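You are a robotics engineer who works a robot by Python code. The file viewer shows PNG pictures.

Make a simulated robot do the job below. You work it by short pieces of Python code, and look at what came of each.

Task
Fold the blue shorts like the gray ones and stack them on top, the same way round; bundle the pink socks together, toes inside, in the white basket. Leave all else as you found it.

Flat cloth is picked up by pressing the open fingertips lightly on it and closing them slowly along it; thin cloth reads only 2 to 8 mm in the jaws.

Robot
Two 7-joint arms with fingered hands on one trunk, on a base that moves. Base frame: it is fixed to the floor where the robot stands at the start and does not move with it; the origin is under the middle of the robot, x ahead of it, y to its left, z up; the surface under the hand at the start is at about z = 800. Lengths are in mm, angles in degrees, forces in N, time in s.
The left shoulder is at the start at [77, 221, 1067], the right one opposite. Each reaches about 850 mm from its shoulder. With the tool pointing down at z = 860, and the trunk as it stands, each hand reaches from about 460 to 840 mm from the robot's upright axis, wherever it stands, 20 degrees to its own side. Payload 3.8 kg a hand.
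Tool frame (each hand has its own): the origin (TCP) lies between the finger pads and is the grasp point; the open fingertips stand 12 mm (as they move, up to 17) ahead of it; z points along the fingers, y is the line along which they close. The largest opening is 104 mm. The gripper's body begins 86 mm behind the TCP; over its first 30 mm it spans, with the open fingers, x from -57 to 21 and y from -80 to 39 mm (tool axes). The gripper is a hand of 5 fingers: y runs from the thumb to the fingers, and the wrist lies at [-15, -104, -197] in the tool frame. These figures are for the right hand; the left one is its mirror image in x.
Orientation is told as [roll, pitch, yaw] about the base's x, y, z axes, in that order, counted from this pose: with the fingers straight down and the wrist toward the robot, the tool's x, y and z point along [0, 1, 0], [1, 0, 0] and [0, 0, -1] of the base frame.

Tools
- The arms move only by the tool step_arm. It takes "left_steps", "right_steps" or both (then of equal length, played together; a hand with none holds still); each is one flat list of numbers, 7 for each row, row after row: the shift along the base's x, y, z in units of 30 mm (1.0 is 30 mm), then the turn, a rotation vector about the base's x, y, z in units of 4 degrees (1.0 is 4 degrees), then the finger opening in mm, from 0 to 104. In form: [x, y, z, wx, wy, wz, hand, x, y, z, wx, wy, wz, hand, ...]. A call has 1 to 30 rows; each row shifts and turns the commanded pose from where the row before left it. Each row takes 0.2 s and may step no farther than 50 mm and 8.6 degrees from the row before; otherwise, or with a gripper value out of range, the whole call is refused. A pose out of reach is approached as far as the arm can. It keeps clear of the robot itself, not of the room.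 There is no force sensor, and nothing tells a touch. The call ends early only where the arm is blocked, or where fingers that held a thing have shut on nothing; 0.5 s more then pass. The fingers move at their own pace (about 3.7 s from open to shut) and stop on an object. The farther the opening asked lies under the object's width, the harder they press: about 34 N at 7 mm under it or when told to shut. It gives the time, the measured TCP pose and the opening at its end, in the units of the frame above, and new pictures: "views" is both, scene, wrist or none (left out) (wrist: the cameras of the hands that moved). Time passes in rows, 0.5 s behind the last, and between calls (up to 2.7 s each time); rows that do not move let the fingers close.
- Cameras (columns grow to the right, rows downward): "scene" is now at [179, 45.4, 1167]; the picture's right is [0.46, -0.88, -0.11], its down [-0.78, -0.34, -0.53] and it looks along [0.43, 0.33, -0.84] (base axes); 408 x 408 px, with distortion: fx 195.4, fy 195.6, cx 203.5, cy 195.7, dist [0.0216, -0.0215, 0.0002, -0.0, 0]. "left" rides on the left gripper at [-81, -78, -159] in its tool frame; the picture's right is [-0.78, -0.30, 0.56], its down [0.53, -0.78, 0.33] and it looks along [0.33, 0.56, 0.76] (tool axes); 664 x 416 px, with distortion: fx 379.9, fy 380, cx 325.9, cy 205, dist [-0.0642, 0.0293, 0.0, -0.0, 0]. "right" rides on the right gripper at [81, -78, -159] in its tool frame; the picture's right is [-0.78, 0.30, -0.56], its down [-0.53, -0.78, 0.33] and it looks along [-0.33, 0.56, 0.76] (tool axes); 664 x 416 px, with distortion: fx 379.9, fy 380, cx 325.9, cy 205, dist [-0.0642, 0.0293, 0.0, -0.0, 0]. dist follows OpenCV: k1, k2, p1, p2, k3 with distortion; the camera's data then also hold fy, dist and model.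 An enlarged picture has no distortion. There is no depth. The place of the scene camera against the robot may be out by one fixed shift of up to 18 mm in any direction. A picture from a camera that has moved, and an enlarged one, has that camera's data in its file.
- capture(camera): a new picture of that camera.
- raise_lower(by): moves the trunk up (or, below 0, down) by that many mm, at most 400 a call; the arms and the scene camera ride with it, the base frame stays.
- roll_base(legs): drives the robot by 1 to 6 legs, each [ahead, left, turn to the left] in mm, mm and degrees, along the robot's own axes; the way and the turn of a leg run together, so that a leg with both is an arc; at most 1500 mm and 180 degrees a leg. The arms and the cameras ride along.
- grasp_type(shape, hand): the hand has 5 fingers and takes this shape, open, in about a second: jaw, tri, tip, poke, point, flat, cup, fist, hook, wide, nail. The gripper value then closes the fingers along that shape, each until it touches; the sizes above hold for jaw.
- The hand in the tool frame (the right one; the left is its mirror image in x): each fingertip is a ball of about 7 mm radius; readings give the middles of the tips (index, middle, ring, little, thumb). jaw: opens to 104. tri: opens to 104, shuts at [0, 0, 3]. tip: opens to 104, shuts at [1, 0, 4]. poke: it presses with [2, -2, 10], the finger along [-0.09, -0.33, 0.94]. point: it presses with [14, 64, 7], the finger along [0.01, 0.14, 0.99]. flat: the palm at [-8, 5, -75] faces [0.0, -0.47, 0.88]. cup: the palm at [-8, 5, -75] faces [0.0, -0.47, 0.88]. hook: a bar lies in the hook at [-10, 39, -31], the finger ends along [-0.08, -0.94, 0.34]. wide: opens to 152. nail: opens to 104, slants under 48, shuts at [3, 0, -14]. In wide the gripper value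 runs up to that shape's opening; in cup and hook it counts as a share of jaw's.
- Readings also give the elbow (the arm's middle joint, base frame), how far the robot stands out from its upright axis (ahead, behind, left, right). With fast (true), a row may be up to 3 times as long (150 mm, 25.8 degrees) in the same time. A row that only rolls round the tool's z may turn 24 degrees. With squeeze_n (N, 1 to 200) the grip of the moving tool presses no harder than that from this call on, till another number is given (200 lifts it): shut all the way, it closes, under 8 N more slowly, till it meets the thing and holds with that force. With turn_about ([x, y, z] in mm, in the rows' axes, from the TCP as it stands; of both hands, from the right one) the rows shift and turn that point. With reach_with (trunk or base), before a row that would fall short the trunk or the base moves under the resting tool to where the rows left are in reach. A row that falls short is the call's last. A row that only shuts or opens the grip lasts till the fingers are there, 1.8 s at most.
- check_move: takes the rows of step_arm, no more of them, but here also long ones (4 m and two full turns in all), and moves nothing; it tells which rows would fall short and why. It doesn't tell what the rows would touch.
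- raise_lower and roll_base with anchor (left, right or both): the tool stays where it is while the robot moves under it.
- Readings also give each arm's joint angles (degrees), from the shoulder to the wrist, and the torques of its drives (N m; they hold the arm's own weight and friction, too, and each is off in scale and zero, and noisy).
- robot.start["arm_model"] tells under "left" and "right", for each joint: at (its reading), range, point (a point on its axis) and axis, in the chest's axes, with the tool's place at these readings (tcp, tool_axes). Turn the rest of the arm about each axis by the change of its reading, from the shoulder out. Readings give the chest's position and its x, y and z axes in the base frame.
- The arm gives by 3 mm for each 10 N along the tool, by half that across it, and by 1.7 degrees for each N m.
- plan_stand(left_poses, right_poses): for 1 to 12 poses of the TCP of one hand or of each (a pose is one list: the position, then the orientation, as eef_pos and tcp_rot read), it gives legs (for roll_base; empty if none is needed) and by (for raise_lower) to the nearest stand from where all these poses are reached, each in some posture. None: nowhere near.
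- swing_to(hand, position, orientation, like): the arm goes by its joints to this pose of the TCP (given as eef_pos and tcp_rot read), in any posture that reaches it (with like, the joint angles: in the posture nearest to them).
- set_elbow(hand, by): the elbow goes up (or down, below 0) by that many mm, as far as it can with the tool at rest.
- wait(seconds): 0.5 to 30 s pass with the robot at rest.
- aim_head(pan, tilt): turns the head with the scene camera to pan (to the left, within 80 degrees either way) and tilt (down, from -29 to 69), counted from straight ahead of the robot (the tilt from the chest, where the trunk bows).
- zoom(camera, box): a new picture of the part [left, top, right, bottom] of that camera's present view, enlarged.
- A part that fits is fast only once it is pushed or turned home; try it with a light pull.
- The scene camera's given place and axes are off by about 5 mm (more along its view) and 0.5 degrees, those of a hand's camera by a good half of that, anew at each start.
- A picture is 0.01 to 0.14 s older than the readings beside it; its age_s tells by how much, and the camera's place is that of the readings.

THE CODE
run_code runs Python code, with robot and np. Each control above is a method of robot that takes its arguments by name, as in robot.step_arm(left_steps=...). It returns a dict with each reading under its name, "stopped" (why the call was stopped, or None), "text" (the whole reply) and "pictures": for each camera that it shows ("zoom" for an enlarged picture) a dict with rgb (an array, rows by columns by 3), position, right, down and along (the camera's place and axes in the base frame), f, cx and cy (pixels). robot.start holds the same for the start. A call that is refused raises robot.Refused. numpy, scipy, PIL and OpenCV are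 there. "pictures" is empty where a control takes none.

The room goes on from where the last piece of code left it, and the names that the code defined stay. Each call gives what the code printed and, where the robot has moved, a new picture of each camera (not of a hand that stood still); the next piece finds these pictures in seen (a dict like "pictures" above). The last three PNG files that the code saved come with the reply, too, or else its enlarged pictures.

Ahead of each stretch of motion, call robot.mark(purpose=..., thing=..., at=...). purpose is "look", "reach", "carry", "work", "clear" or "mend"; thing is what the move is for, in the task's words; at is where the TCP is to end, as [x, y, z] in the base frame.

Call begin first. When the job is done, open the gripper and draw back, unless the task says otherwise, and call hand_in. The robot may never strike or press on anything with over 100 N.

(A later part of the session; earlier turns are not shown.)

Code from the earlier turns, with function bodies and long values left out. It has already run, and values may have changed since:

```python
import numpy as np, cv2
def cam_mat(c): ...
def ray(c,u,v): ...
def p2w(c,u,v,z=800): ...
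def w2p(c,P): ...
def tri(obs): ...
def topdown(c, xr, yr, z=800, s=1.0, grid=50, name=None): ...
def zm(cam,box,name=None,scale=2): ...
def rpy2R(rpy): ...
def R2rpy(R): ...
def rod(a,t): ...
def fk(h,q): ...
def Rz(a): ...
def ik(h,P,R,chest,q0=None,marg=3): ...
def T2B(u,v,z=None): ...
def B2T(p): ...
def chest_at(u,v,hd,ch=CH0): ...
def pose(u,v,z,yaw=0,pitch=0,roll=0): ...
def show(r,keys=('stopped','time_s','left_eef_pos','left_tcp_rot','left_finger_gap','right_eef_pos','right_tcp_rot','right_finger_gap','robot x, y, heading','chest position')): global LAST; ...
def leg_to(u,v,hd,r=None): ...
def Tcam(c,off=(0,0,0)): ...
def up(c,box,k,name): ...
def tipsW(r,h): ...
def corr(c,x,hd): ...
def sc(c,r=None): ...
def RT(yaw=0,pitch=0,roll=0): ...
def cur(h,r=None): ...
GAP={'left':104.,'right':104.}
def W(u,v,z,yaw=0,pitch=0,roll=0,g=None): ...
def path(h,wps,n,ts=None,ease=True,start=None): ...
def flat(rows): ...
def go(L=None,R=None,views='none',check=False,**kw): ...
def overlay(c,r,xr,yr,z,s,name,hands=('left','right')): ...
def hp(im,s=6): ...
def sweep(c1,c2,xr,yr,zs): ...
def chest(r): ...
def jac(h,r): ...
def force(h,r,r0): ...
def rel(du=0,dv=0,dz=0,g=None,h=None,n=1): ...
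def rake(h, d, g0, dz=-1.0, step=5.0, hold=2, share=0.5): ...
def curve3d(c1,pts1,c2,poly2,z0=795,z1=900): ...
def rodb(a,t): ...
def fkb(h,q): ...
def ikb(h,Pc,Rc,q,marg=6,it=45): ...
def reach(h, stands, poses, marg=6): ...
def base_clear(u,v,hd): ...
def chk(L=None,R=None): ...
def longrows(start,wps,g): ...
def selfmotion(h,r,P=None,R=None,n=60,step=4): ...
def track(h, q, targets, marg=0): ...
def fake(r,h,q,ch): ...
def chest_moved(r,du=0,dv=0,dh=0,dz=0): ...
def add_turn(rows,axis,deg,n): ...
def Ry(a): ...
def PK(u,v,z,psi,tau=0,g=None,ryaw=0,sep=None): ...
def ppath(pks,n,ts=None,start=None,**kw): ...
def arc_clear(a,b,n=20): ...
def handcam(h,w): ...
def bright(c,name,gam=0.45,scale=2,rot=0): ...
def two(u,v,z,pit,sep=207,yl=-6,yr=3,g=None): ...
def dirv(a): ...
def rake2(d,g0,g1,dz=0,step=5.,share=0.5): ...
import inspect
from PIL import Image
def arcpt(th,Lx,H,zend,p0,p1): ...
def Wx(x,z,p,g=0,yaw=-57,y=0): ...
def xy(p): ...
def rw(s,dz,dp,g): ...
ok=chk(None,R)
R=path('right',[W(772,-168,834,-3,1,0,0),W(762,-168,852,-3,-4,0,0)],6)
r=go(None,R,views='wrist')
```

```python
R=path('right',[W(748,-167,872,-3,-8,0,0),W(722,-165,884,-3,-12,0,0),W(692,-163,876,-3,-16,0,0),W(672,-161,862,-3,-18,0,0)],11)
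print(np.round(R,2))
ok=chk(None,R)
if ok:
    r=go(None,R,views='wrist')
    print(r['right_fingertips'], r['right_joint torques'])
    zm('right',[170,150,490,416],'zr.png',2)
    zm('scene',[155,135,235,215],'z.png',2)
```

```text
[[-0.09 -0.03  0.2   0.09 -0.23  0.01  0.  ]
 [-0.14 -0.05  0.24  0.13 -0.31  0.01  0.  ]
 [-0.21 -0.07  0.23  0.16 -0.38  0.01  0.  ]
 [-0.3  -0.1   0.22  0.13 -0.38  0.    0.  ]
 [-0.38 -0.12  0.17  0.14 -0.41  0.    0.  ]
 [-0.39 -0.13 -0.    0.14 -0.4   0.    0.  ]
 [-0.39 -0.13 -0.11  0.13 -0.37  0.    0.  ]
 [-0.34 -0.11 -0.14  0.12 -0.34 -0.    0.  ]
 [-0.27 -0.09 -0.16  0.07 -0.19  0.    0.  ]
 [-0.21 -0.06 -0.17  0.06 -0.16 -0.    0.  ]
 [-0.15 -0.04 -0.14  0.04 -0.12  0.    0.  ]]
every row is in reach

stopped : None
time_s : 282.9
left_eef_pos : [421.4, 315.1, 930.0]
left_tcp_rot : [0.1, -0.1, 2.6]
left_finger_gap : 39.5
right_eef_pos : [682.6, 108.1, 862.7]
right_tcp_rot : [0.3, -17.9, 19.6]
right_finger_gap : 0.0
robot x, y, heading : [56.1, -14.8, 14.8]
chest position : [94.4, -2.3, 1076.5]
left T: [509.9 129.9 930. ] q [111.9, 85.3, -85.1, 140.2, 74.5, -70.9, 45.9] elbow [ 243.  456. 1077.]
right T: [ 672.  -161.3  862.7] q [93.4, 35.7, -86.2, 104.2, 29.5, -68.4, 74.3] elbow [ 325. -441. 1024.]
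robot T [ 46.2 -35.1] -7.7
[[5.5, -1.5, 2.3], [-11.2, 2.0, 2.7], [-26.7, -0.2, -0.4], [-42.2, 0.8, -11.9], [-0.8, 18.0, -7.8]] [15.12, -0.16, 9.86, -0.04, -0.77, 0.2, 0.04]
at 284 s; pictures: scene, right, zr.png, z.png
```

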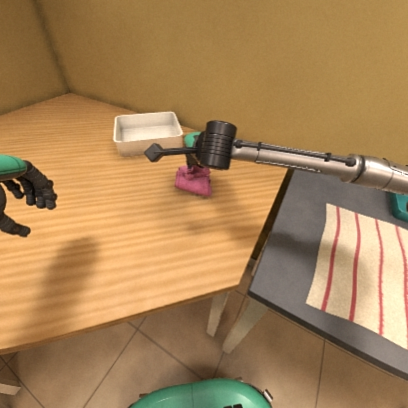

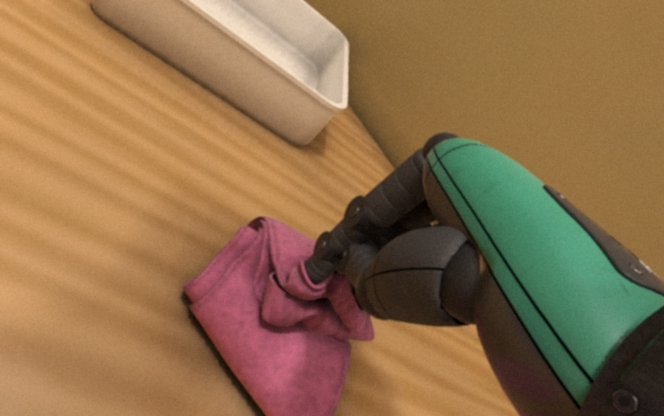

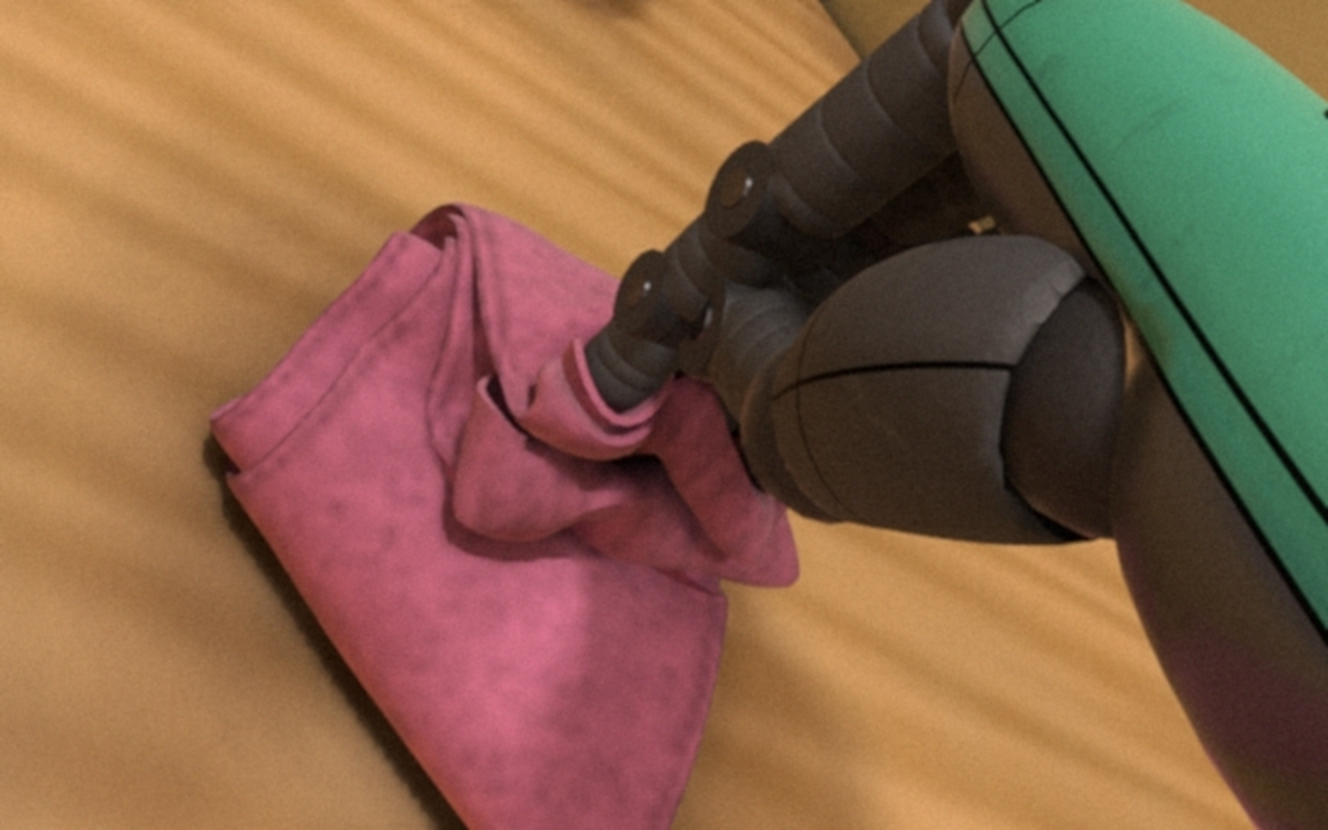

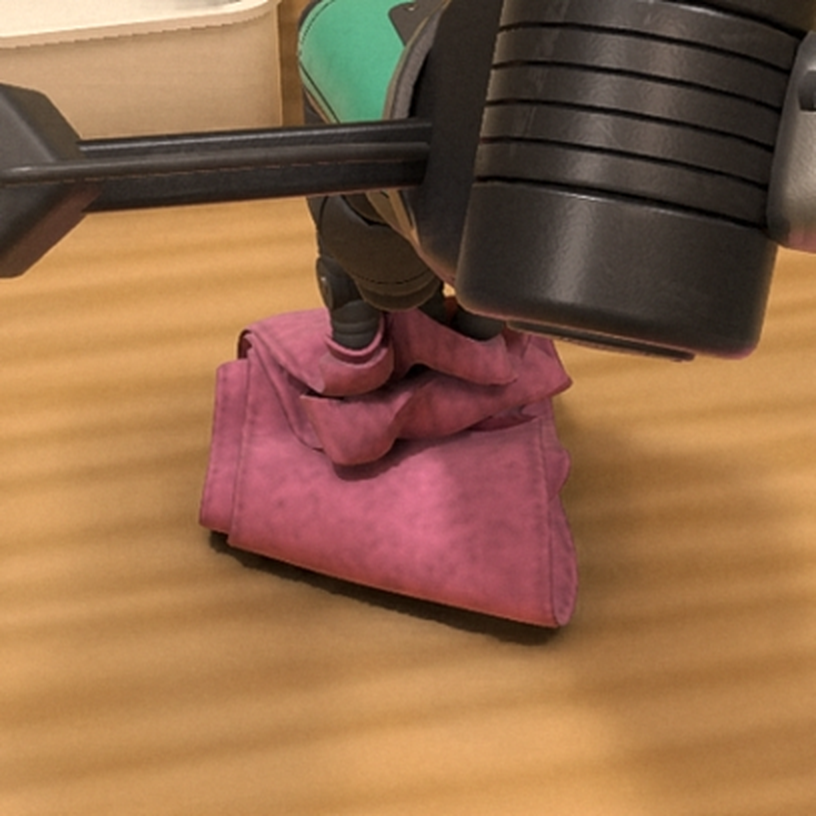

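```python
R=path('right',[W(658,-159,851,-3,-18,0,0),W(646,-157,840,-3,-17,0,0)],6)
ok=chk(None,R)
if ok:
    r=go(None,R,views='wrist')
    print(r['right_fingertips'], r['right_joint torques'])
    zm('right',[170,150,490,416],'zr.png',2)
    zm('scene',[155,140,235,220],'z.png',2)
```

```text
every row is in reach

stopped : None
time_s : 287.7
left_eef_pos : [421.3, 315.3, 929.8]
left_tcp_rot : [0.1, -0.1, 2.7]
left_finger_gap : 39.5
right_eef_pos : [657.0, 102.7, 839.7]
right_tcp_rot : [0.0, -17.4, 19.3]
right_finger_gap : 0.0
robot x, y, heading : [56.1, -14.8, 14.8]
chest position : [94.3, -2.2, 1076.5]
left T: [509.9 130.1 929.8] q [111.8, 85.3, -85.1, 140.2, 74.5, -70.9, 45.9] elbow [ 243.  456. 1077.]
right T: [ 646.3 -156.5  839.7] q [90.6, 37.0, -87.3, 108.9, 25.8, -70.9, 77.7] elbow [ 319. -445. 1012.]
robot T [ 46.2 -35.1] -7.7
[[5.5, -1.5, 2.3], [-11.2, 2.0, 2.7], [-26.7, -0.2, -0.4], [-42.2, 0.8, -11.9], [-0.8, 18.0, -7.8]] [14.83, 0.02, 9.22, 0.49, -0.66, 0.09, 0.1]
at 289 s; pictures: scene, right, zr.png, z.png
```

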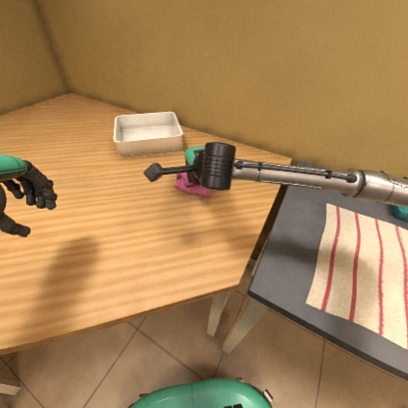

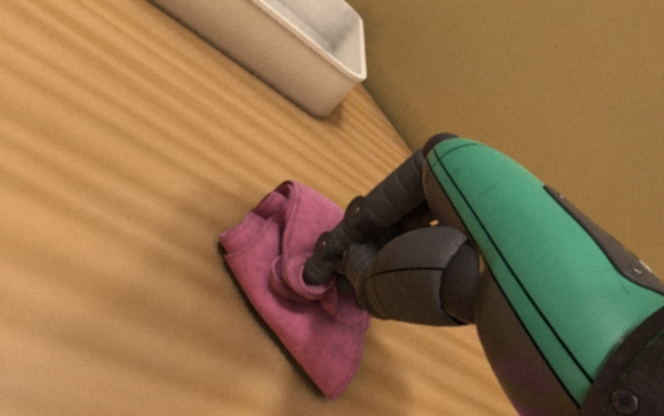

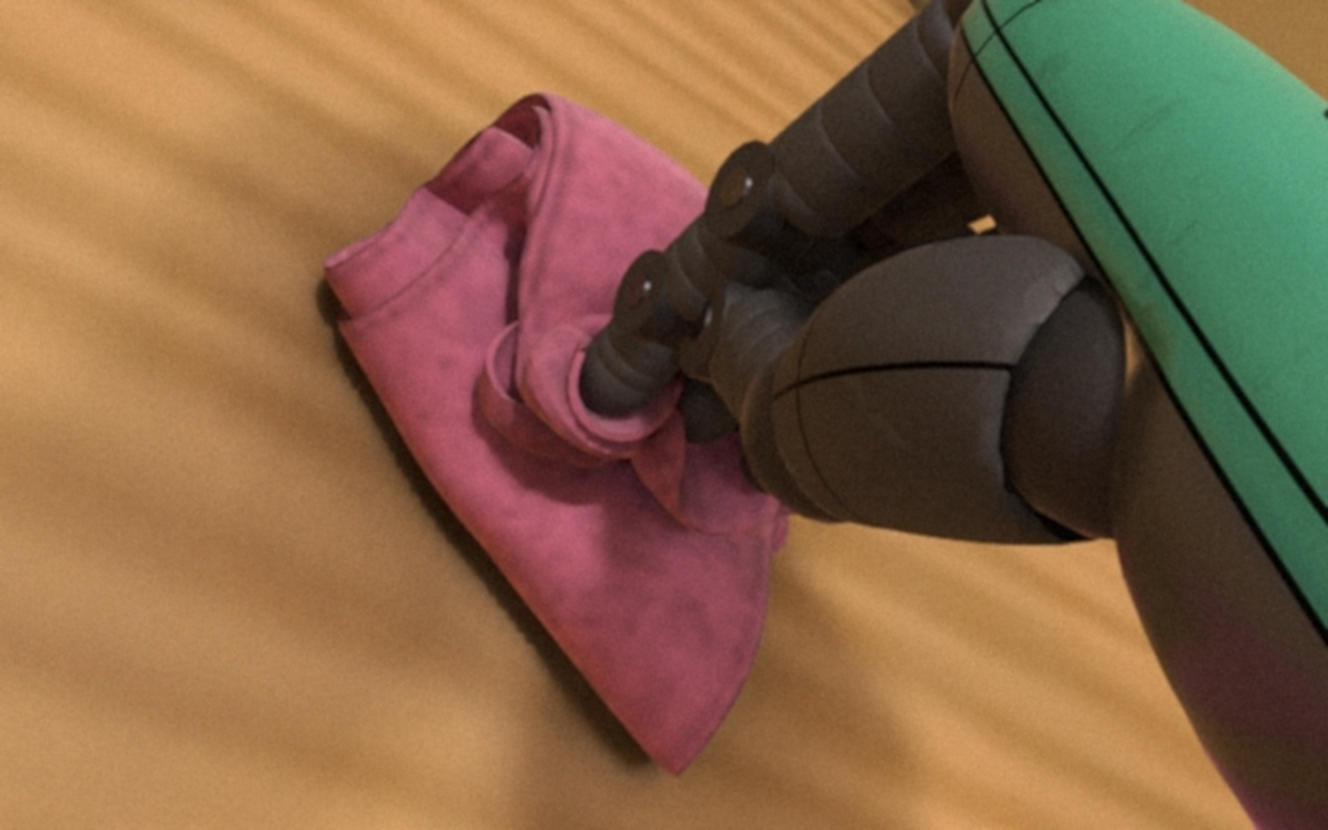

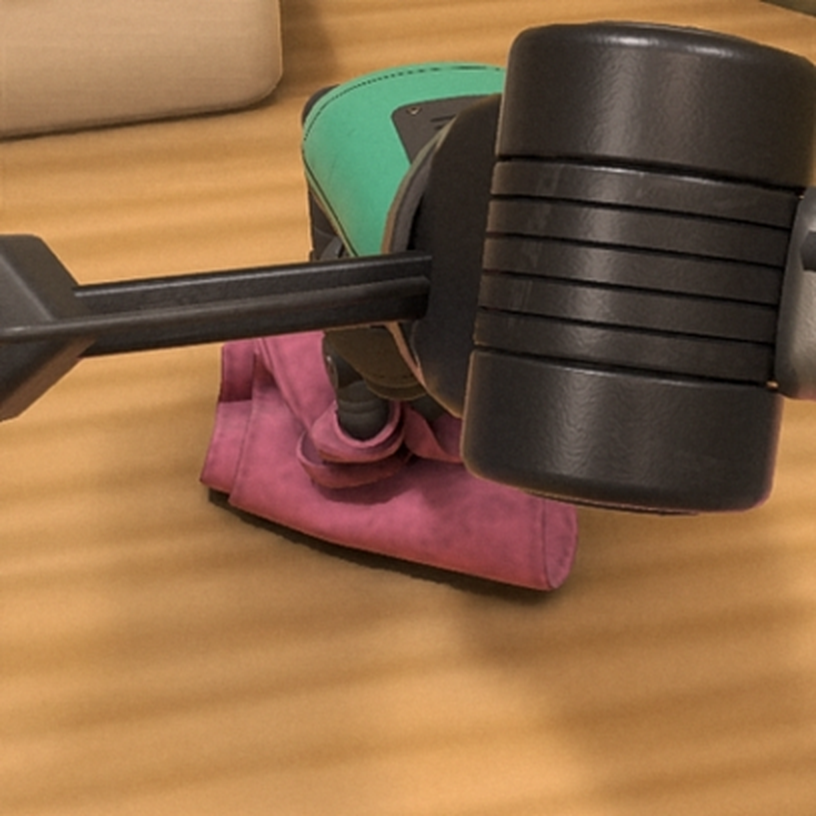

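```python
w=W(629,-156,843,-3,-9,0,38)
R=path('right',[w],7,ease=False)
g0=dict(GAP); GAP['right']=38
R+=path('right',[W(622,-157,860,-4,-6,0,54),W(632,-159,886,-6,-2,0,76)],7,start=w[:2],ease=False)
GAP.update(g0)
ok=chk(None,R)
if ok:
    robot.mark(purpose='clear',thing='cuffs of the pink socks',at=list(T2B(632,-159,886)))
    r=go(None,R,views='wrist')
    print(r['right_fingertips'], r['right_joint torques'])
    zm('right',[120,100,440,366],'zr.png',2)
    zm('scene',[155,140,235,220],'z.png',2)
```

```text
every row is in reach

stopped : None
time_s : 294.3
left_eef_pos : [421.4, 315.3, 929.7]
left_tcp_rot : [0.1, -0.1, 2.7]
left_finger_gap : 39.5
right_eef_pos : [644.2, 95.1, 885.6]
right_tcp_rot : [0.0, -1.4, 16.8]
right_finger_gap : 66.5
robot x, y, heading : [56.1, -14.8, 14.8]
chest position : [94.5, -2.1, 1076.3]
left T: [510.  130.  929.7] q [111.9, 85.3, -85.1, 140.2, 74.5, -71.0, 45.9] elbow [ 243.  456. 1077.]
right T: [ 631.6 -158.7  885.6] q [97.6, 33.5, -80.8, 102.0, 51.1, -80.9, 66.9] elbow [ 334. -432. 1044.]
robot T [ 46.2 -35.1] -7.7
[[5.5, 41.2, 4.1], [-11.7, 40.8, 3.9], [-28.6, 41.0, 0.6], [-41.7, 43.1, -12.8], [-0.3, -41.2, 2.7]] [15.82, 0.69, 9.64, -0.25, -0.79, 0.27, 0.1]
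at 294 s; pictures: scene, right, zr.png, z.png
```

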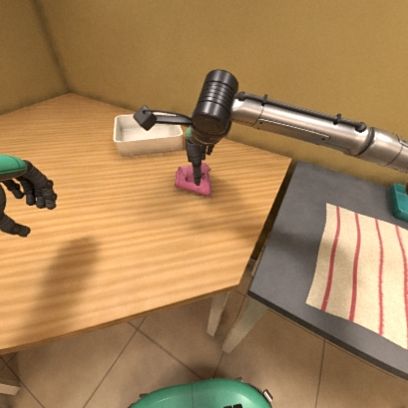

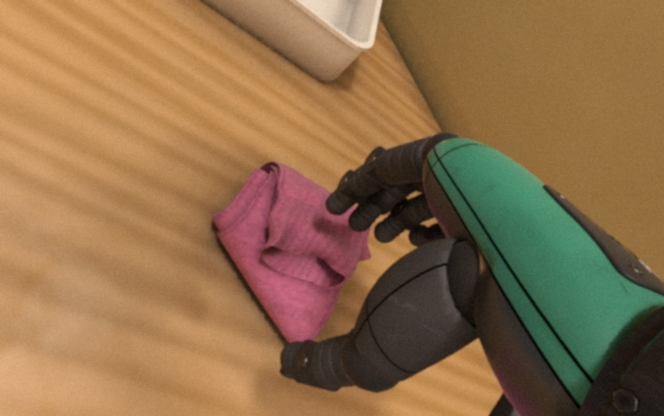

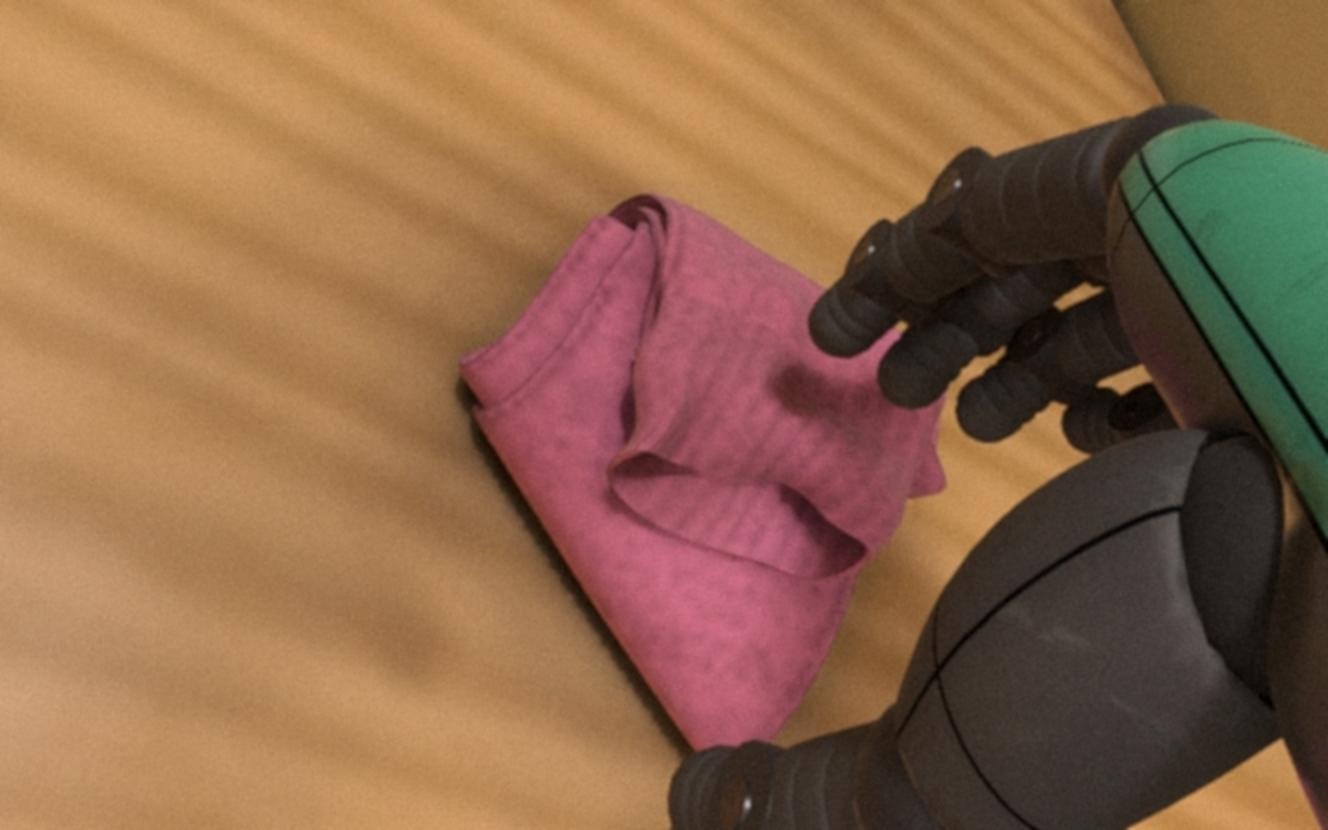

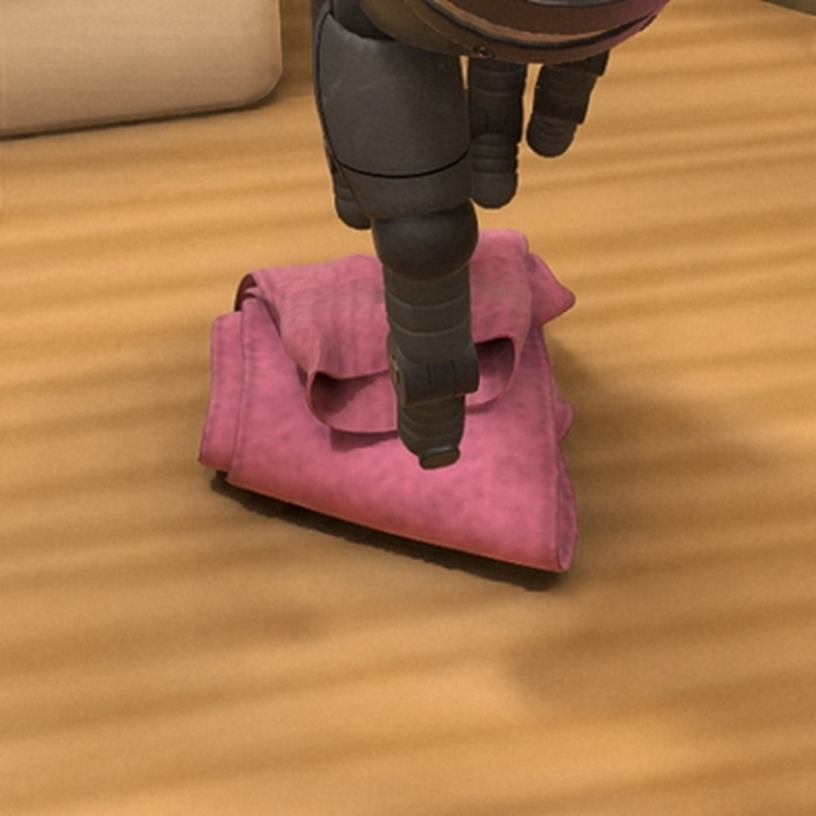

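```python
cr=Tcam(seen['right'])
zr=robot.zoom(camera='right',box=[120,100,440,366]); czr=Tcam(zr['pictures']['zoom'])
zz=robot.zoom(camera='scene',box=[155,140,235,220]); cs=sc(zz['pictures']['zoom'])
print(czr['rgb'].shape)
for nm,(a,b) in {'rear left':((461,364),(200,462)),'front left top':((648,196),(250,274)),'B corner':((944,488),(575,298)),'cuff left':((612,470),(307,395)),'cuff right':((866,552),(515,345))}.items():
    t=tri([(czr,a[0]/2,a[1]/2),(cs,b[0]/2,b[1]/2)])
    print(nm,np.round(t[0],1),np.round(t[1],1))
for nm,b,z in (('rear right',(568,572),812),('front right',(525,235),830),('rear mid',(380,528),815),('bump',(573,415),815)):
    p=p2w(cs,b[0]/2,b[1]/2,z); print(nm,np.round(p,1))
im=topdown(cr,(580,780),(-250,-70),820,4,20,'td2.png')
im=topdown(cs,(580,780),(-250,-70),820,4,20,'td.png')
```

```text
(415, 664, 3)
rear left [ 671.3 -111.4  809.8] [0.1 0.1]
front left top [ 719.8 -133.3  833.5] [2.3 2.3]
B corner [ 681.7 -221.3  840.9] [0.4 0.4]
cuff left [ 645.3 -137.7  850.7] [0.1 0.1]
cuff right [ 651.8 -195.3  852.3] [0.5 0.5]
rear right [ 604.9 -198.1  812. ]
front right [ 727.3 -219.7  830. ]
rear mid [ 629.2 -153.   815. ]
bump [ 661.6 -216.2  815. ]
at 294 s; pictures: td2.png, td.png
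```

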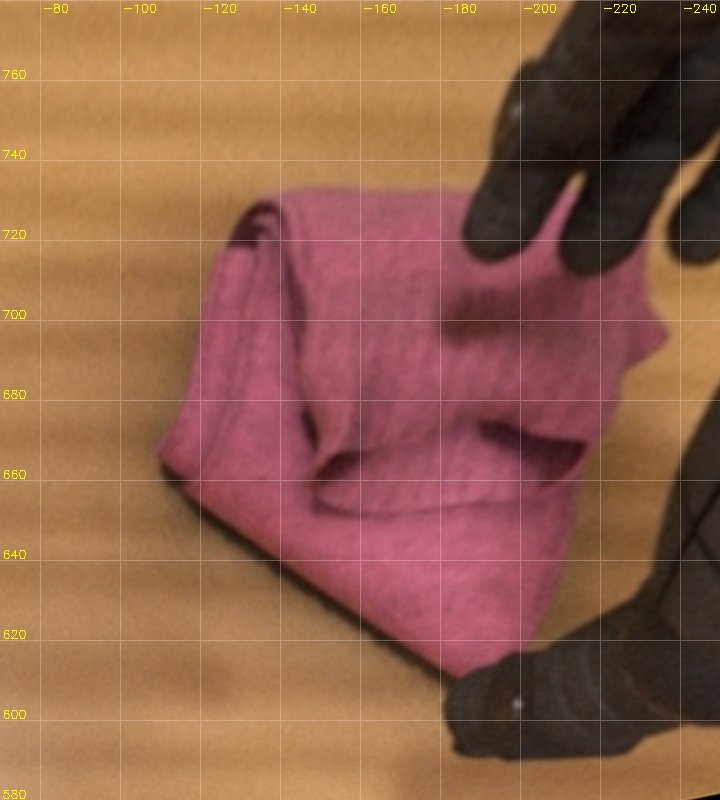

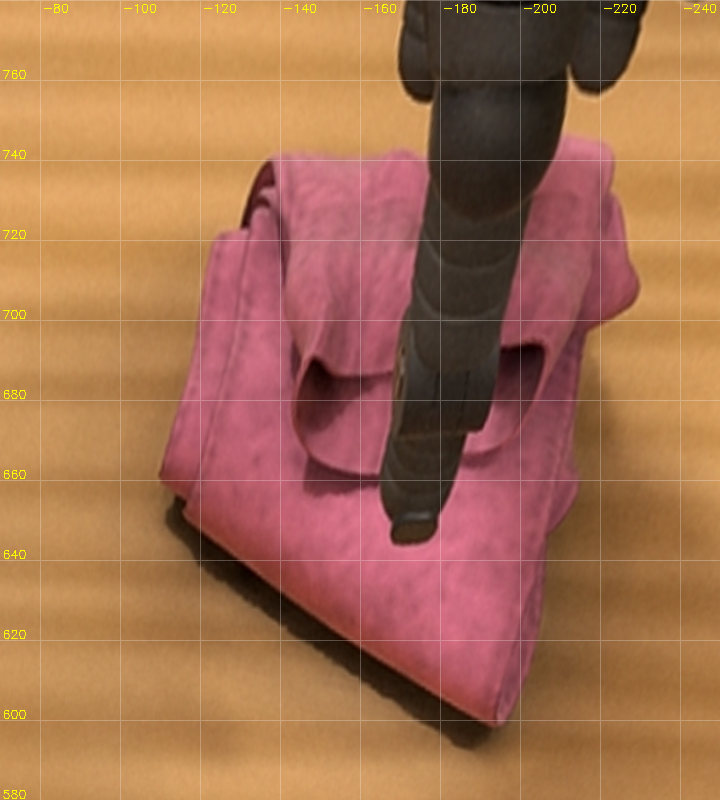

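```python
from scipy.spatial.transform import Rotation as Rot
def pose6(u,v,z,yaw,pitch): 
    p=T2B(u,v,z); return [float(p[0]),float(p[1]),float(p[2]),0.0,float(pitch),float(yaw+22.5)]
try:
    ps=robot.plan_stand(right_poses=[pose6(950,-75,818,0,-6),pose6(950,-75,900,0,-6)])
    print(ps['text'])
except Exception as e: print('ERR',e)
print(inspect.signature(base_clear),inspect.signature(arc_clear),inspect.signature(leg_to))
print(base_clear(46,-35,-7.7))
poses=[W(950,-75,818,0,-6,0,0),W(950,-75,905,0,-6,0,0)]
for st in [(160,60,-5,0),(180,60,-5,0),(180,90,-5,0),(200,90,-5,0),(200,120,-5,0),(170,100,0,0),(190,110,0,0),(170,80,5,0),(190,100,5,0),(170,60,10,0),(190,80,10,0)]:
    print(st,base_clear(*st[:3]),np.round(reach('right',[st],poses,6),1))
```

```text
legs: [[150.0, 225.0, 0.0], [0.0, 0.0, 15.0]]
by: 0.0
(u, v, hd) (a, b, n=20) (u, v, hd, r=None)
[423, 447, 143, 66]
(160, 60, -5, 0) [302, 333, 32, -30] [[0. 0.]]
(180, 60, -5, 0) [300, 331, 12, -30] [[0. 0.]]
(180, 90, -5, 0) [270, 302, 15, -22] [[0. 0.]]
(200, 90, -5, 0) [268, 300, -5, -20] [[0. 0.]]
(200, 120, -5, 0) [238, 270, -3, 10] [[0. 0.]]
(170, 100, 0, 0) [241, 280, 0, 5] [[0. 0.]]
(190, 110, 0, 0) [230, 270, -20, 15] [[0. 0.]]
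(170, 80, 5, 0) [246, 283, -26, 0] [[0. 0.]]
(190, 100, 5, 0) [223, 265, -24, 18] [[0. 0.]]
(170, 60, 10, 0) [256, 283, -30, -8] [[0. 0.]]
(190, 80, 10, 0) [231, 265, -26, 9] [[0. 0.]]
at 294 s; pictures: scene
```

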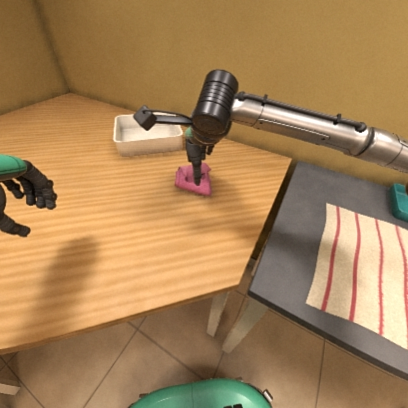

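```python
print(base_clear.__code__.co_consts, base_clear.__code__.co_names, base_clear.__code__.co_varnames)
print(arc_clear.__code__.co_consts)
print(robot.start['text'][:1800])
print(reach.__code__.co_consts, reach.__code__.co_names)
```

```text
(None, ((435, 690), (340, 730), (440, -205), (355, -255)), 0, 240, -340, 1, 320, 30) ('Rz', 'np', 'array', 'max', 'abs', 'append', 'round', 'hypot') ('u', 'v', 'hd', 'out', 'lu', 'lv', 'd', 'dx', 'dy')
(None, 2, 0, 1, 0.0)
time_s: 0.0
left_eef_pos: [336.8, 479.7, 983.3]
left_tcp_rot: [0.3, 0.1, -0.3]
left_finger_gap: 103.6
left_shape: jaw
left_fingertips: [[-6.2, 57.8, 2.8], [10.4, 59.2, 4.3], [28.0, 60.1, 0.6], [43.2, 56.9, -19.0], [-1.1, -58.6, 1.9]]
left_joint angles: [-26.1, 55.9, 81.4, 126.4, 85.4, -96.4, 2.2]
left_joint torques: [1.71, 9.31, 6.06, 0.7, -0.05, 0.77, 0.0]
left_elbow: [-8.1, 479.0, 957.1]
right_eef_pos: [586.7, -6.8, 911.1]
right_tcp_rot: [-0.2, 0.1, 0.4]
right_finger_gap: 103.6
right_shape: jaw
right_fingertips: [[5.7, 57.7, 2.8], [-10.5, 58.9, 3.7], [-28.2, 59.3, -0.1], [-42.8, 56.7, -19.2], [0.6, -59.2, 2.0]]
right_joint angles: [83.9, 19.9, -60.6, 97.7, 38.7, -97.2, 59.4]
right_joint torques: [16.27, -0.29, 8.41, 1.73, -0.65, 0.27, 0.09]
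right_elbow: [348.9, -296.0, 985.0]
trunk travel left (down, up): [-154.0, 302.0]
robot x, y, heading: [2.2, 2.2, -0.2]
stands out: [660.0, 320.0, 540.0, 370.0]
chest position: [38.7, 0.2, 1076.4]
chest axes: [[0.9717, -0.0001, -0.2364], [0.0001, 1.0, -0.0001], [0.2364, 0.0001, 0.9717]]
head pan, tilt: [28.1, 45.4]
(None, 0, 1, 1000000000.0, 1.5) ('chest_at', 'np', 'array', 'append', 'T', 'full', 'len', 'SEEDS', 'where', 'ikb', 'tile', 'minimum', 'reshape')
at 294 s; pictures: none, as the robot has not moved
```

```python
import itertools,time
cands=[]
for u,v,hd in itertools.product(range(90,211,15),range(-20,241,20),(-20,-15,-10,-5,0,5)):
    c=min(base_clear(u,v,hd))
    if c>=35: cands.append((u,v,hd,0))
print(len(cands))
t0=time.time()
poses=[W(945,-75,818,5,-8,0,0),W(945,-75,900,5,-8,0,0)]
res=reach('right',cands,poses,6)
print(time.time()-t0)
good=[(np.hypot(s[0]-46,s[1]+35)+3*abs(s[2]+7.7),s,min(base_clear(*s[:3]))) for s,e in zip(cands,res) if e.max()<0.5]
good.sort()
for g_ in good[:15]: print(g_)
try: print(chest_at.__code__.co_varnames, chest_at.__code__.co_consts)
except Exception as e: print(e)
```

```text
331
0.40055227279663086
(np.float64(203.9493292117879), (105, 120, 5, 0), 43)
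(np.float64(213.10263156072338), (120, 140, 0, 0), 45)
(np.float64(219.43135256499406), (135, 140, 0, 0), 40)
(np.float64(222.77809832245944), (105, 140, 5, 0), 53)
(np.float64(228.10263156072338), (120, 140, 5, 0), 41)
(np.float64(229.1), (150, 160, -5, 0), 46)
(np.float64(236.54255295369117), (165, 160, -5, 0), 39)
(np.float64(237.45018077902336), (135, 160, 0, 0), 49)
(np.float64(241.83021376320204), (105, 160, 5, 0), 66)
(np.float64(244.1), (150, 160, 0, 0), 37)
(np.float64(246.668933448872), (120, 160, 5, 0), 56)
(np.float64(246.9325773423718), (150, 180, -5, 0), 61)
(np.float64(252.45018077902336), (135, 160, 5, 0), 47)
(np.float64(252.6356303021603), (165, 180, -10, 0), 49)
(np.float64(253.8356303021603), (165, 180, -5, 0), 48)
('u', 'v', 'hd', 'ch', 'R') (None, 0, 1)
at 294 s; pictures: none, as the robot has not moved
```

```python
print(arc_clear((46.2,-35.1,-7.7),(135,165,0)), leg_to(135,165,0))
R=path('right',[W(660,-156,884,-7,0,0,104),W(682,-153,870,-8,0,0,104),W(684.5,-153,840,-8,0,0,104),W(684.5,-153,812.5,-8,0,0,104)],14,ts=[0.25,0.5,0.75,1.0],ease=False)
for k in range(len(R)): R[k][6]=min(104,76+7*(k+1))
print(np.round(R,2))
ok=chk(None,R)
if ok:
    robot.mark(purpose='reach',thing='bundle of pink socks',at=list(T2B(684.5,-153,812.5)))
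    r=go(None,R,views='wrist')
    print(r['right_fingertips'], r['right_joint torques'])
    Image.fromarray(r['pictures']['right']['rgb']).resize((1328,832),Image.LANCZOS).save('r.png')
    zm('scene',[155,140,235,220],'z.png',2)
```

```text
[65, 60, 55, 49, 44, 38, 33, 27, 21, 15, 9, 3, -1, 2, 10, 21, 33, 45, 51, 52] [75.25175769678984, 205.80986167884393, 7.699999999999999]
[[ 2.60e-01  1.30e-01 -0.00e+00 -3.00e-02  1.00e-01 -9.00e-02  8.30e+01]
 [ 2.50e-01  1.30e-01 -1.00e-02 -3.00e-02  1.00e-01 -9.00e-02  9.00e+01]
 [ 2.30e-01  1.20e-01 -2.00e-02 -3.00e-02  1.00e-01 -9.00e-02  9.70e+01]
 [ 2.20e-01  1.20e-01 -4.00e-02 -1.00e-02  5.00e-02 -8.00e-02  1.04e+02]
 [ 2.30e-01  1.40e-01 -1.10e-01  0.00e+00  0.00e+00 -7.00e-02  1.04e+02]
 [ 2.00e-01  1.20e-01 -1.60e-01  0.00e+00  0.00e+00 -7.00e-02  1.04e+02]
 [ 1.00e-01  6.00e-02 -1.80e-01  0.00e+00  0.00e+00 -7.00e-02  1.04e+02]
 [ 4.00e-02  1.00e-02 -2.40e-01  0.00e+00  0.00e+00  0.00e+00  1.04e+02]
 [ 3.00e-02  1.00e-02 -3.00e-01  0.00e+00  0.00e+00  0.00e+00  1.04e+02]
 [ 1.00e-02  1.00e-02 -3.20e-01  0.00e+00  0.00e+00  0.00e+00  1.04e+02]
 [ 0.00e+00  0.00e+00 -2.80e-01  0.00e+00  0.00e+00  0.00e+00  1.04e+02]
 [ 0.00e+00  0.00e+00 -2.70e-01  0.00e+00  0.00e+00  0.00e+00  1.04e+02]
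 [ 0.00e+00  0.00e+00 -2.60e-01  0.00e+00  0.00e+00  0.00e+00  1.04e+02]
 [ 0.00e+00  0.00e+00 -2.50e-01  0.00e+00  0.00e+00  0.00e+00  1.04e+02]]
every row is in reach

stopped : None
time_s : 297.6
left_eef_pos : [421.4, 315.3, 929.7]
left_tcp_rot : [0.1, -0.1, 2.7]
left_finger_gap : 39.5
right_eef_pos : [692.3, 119.8, 813.0]
right_tcp_rot : [0.0, -0.3, 14.2]
right_finger_gap : 99.8
robot x, y, heading : [56.1, -14.8, 14.8]
chest position : [93.9, -2.3, 1077.9]
left T: [510.  130.  929.7] q [111.6, 85.3, -85.3, 140.1, 74.2, -70.7, 45.9] elbow [ 243.  455. 1079.]
right T: [ 685.4 -154.3  813. ] q [91.9, 24.9, -84.1, 84.7, 45.9, -72.3, 65.4] elbow [ 352. -393. 1016.]
robot T [ 46.2 -35.1] -7.7
[[5.8, 59.0, 3.3], [-11.2, 58.5, 4.1], [-27.8, 59.8, 0.1], [-43.0, 54.6, -17.6], [0.2, -59.9, 1.6]] [17.42, 0.14, 9.46, 0.74, -0.69, 0.25, 0.17]
at 298 s; pictures: scene, right, r.png, z.png
```

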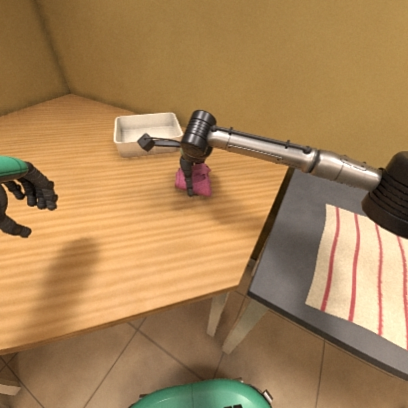

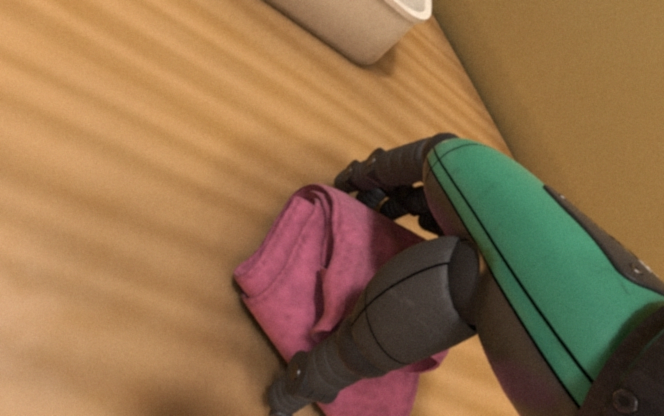

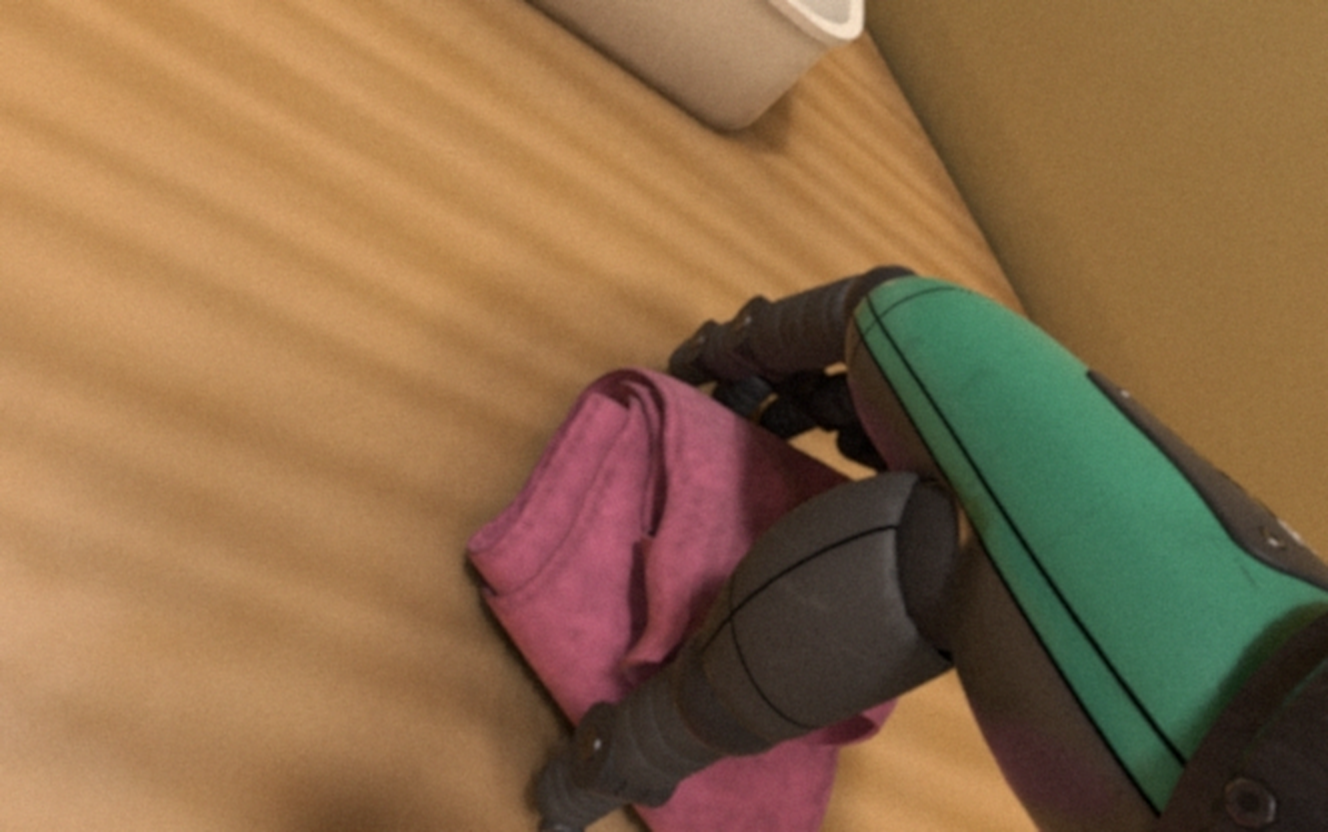

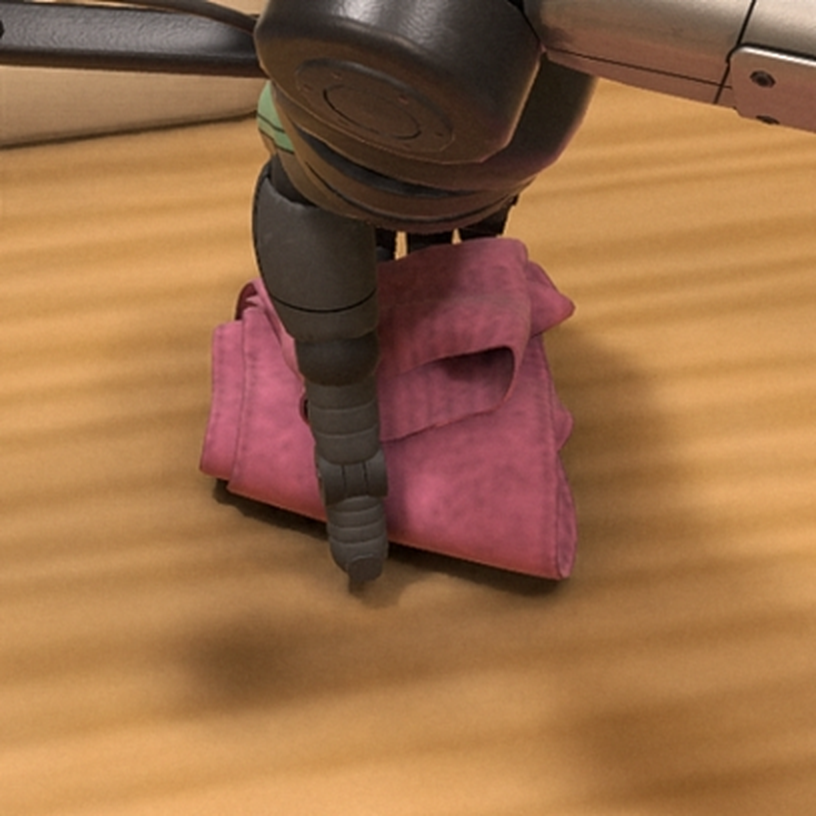

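```python
rows=[[0,-0.2/30,-0.15/30,0,0,0,g] for g in (98,92,86,80,74,68,62,56,54,54)]
r=go(None,rows,views='wrist')
print(r['right_fingertips'], r['right_joint torques'])
Image.fromarray(r['pictures']['right']['rgb']).resize((1328,832),Image.LANCZOS).save('r.png')
zm('scene',[155,140,235,220],'z.png',2)
```

```text
stopped : None
time_s : 302.1
left_eef_pos : [421.4, 315.3, 929.7]
left_tcp_rot : [0.1, -0.1, 2.7]
left_finger_gap : 39.5
right_eef_pos : [691.8, 118.1, 812.2]
right_tcp_rot : [0.0, -0.4, 14.3]
right_finger_gap : 39.2
robot x, y, heading : [56.1, -14.8, 14.8]
chest position : [93.8, -2.3, 1077.9]
left T: [510.  130.  929.7] q [111.6, 85.3, -85.3, 140.1, 74.2, -70.7, 45.9] elbow [ 243.  456. 1079.]
right T: [ 684.3 -155.6  812.2] q [91.8, 25.2, -84.1, 85.1, 45.8, -72.3, 65.4] elbow [ 352. -395. 1015.]
robot T [ 46.2 -35.1] -7.7
[[5.4, 27.4, 4.5], [-11.7, 27.7, 3.8], [-28.7, 22.0, 1.0], [-43.4, 24.5, -13.2], [1.7, -24.3, 1.7]] [17.76, -0.08, 9.28, 0.64, -0.57, 0.18, 0.1]
at 302 s; pictures: scene, right, r.png, z.png
```

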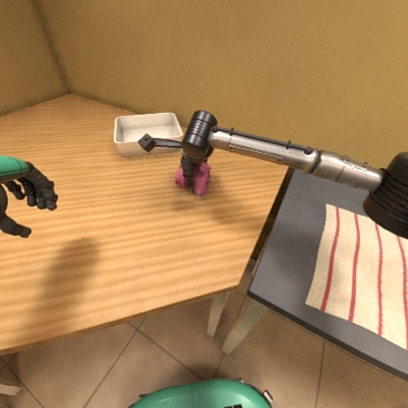

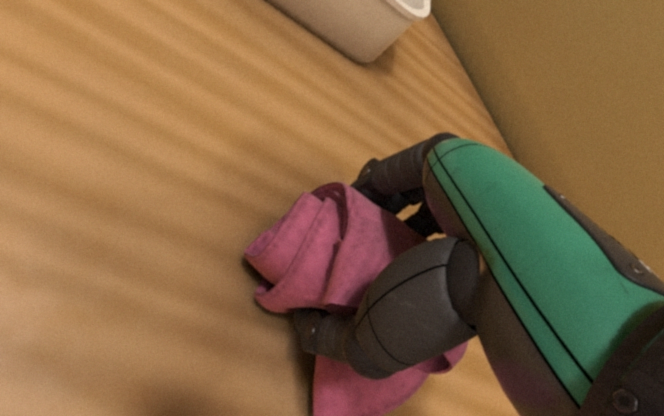

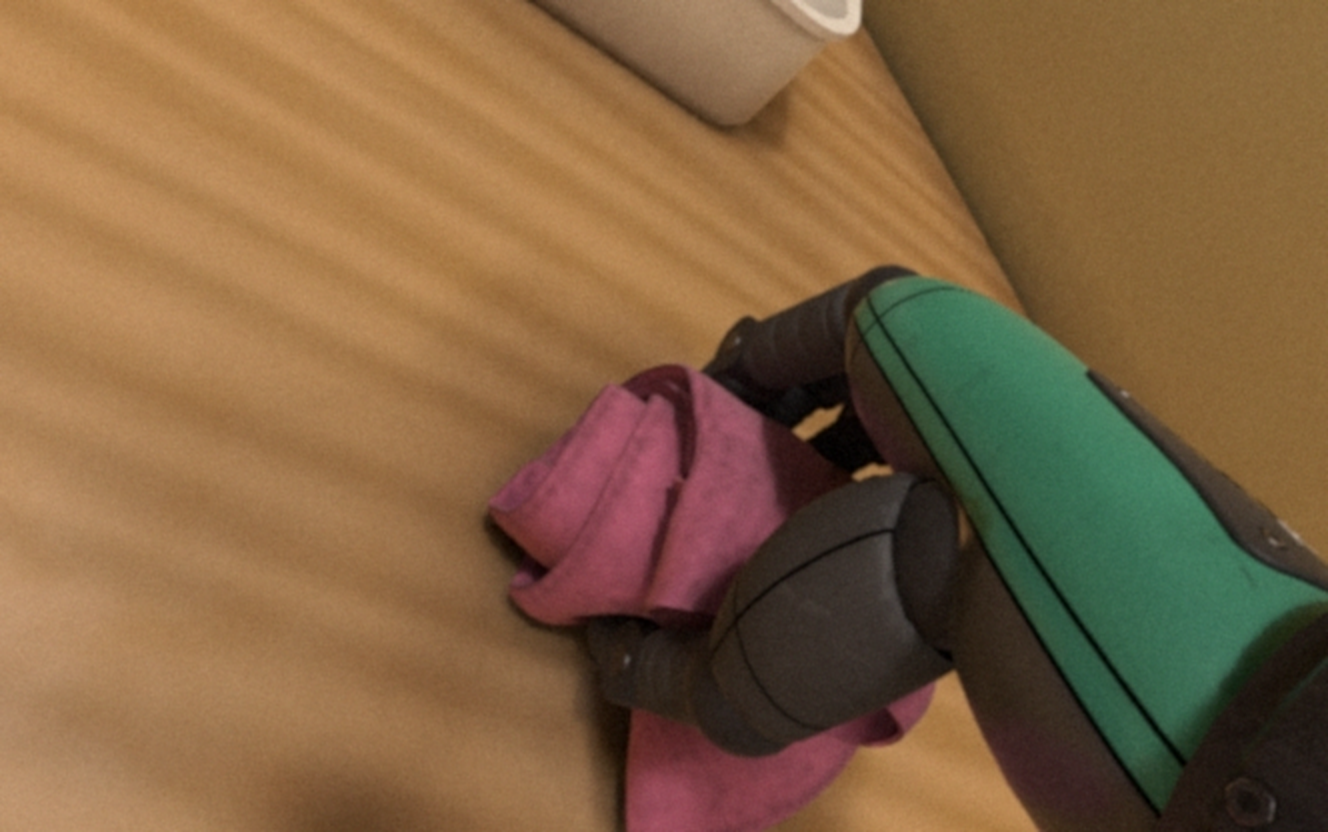

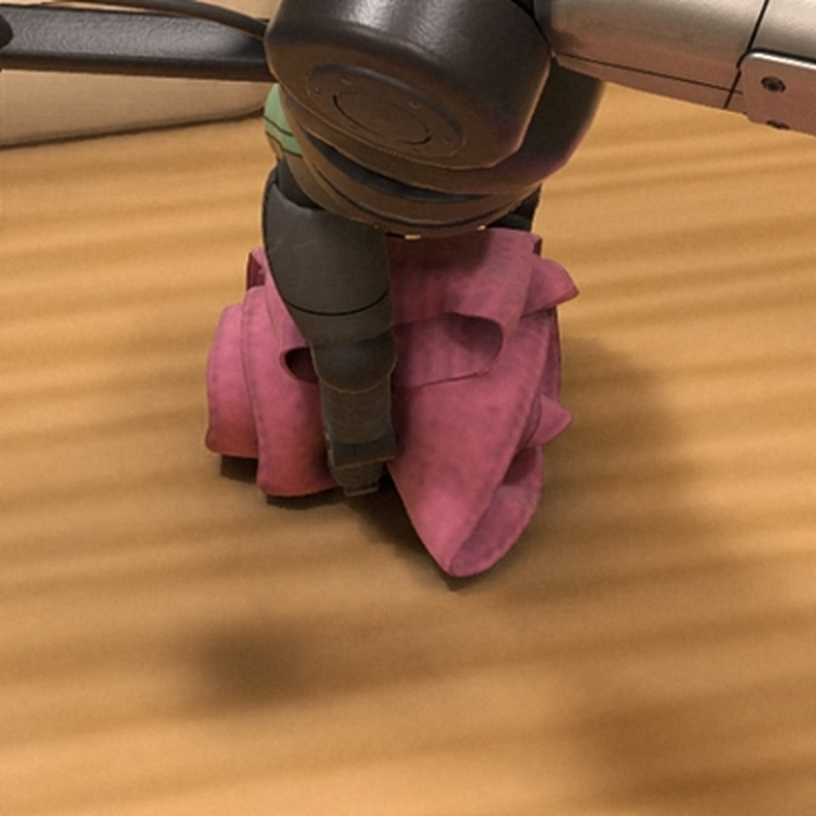

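```python
robot.mark(purpose='carry',thing='bundle of pink socks',at=list(T2B(950,-70,816)))
R=path('right',[W(684,-155,850,-8,0,0,54),W(684,-152,912,-6,-3,0,54)],10)
ok=chk(None,R)
if ok:
    r=go(None,R,views='wrist')
    print(r['right_fingertips'], r['right_joint torques'])
    Image.fromarray(r['pictures']['right']['rgb']).resize((1328,832),Image.LANCZOS).save('r.png')
    zm('scene',[140,95,240,195],'z.png',2)
```

```text
every row is in reach

stopped : None
time_s : 304.7
left_eef_pos : [421.4, 315.3, 929.6]
left_tcp_rot : [0.1, -0.1, 2.7]
left_finger_gap : 39.5
right_eef_pos : [689.4, 121.4, 911.8]
right_tcp_rot : [-0.2, -2.7, 16.5]
right_finger_gap : 24.8
robot x, y, heading : [56.1, -14.8, 14.8]
chest position : [93.9, -2.3, 1077.8]
left T: [510.  130.  929.6] q [111.6, 85.3, -85.3, 140.1, 74.2, -70.7, 45.9] elbow [ 243.  456. 1078.]
right T: [ 683.4 -151.7  911.8] q [100.5, 26.1, -80.4, 88.2, 52.4, -78.3, 61.2] elbow [ 354. -400. 1059.]
robot T [ 46.2 -35.1] -7.7
[[5.8, 21.1, 3.8], [-12.0, 21.1, 4.2], [-28.4, 15.5, -0.5], [-43.2, 18.5, -12.9], [0.8, -21.2, 3.9]] [17.49, 0.39, 9.48, -0.26, -0.64, 0.28, 0.12]
at 305 s; pictures: scene, right, r.png, z.png
```

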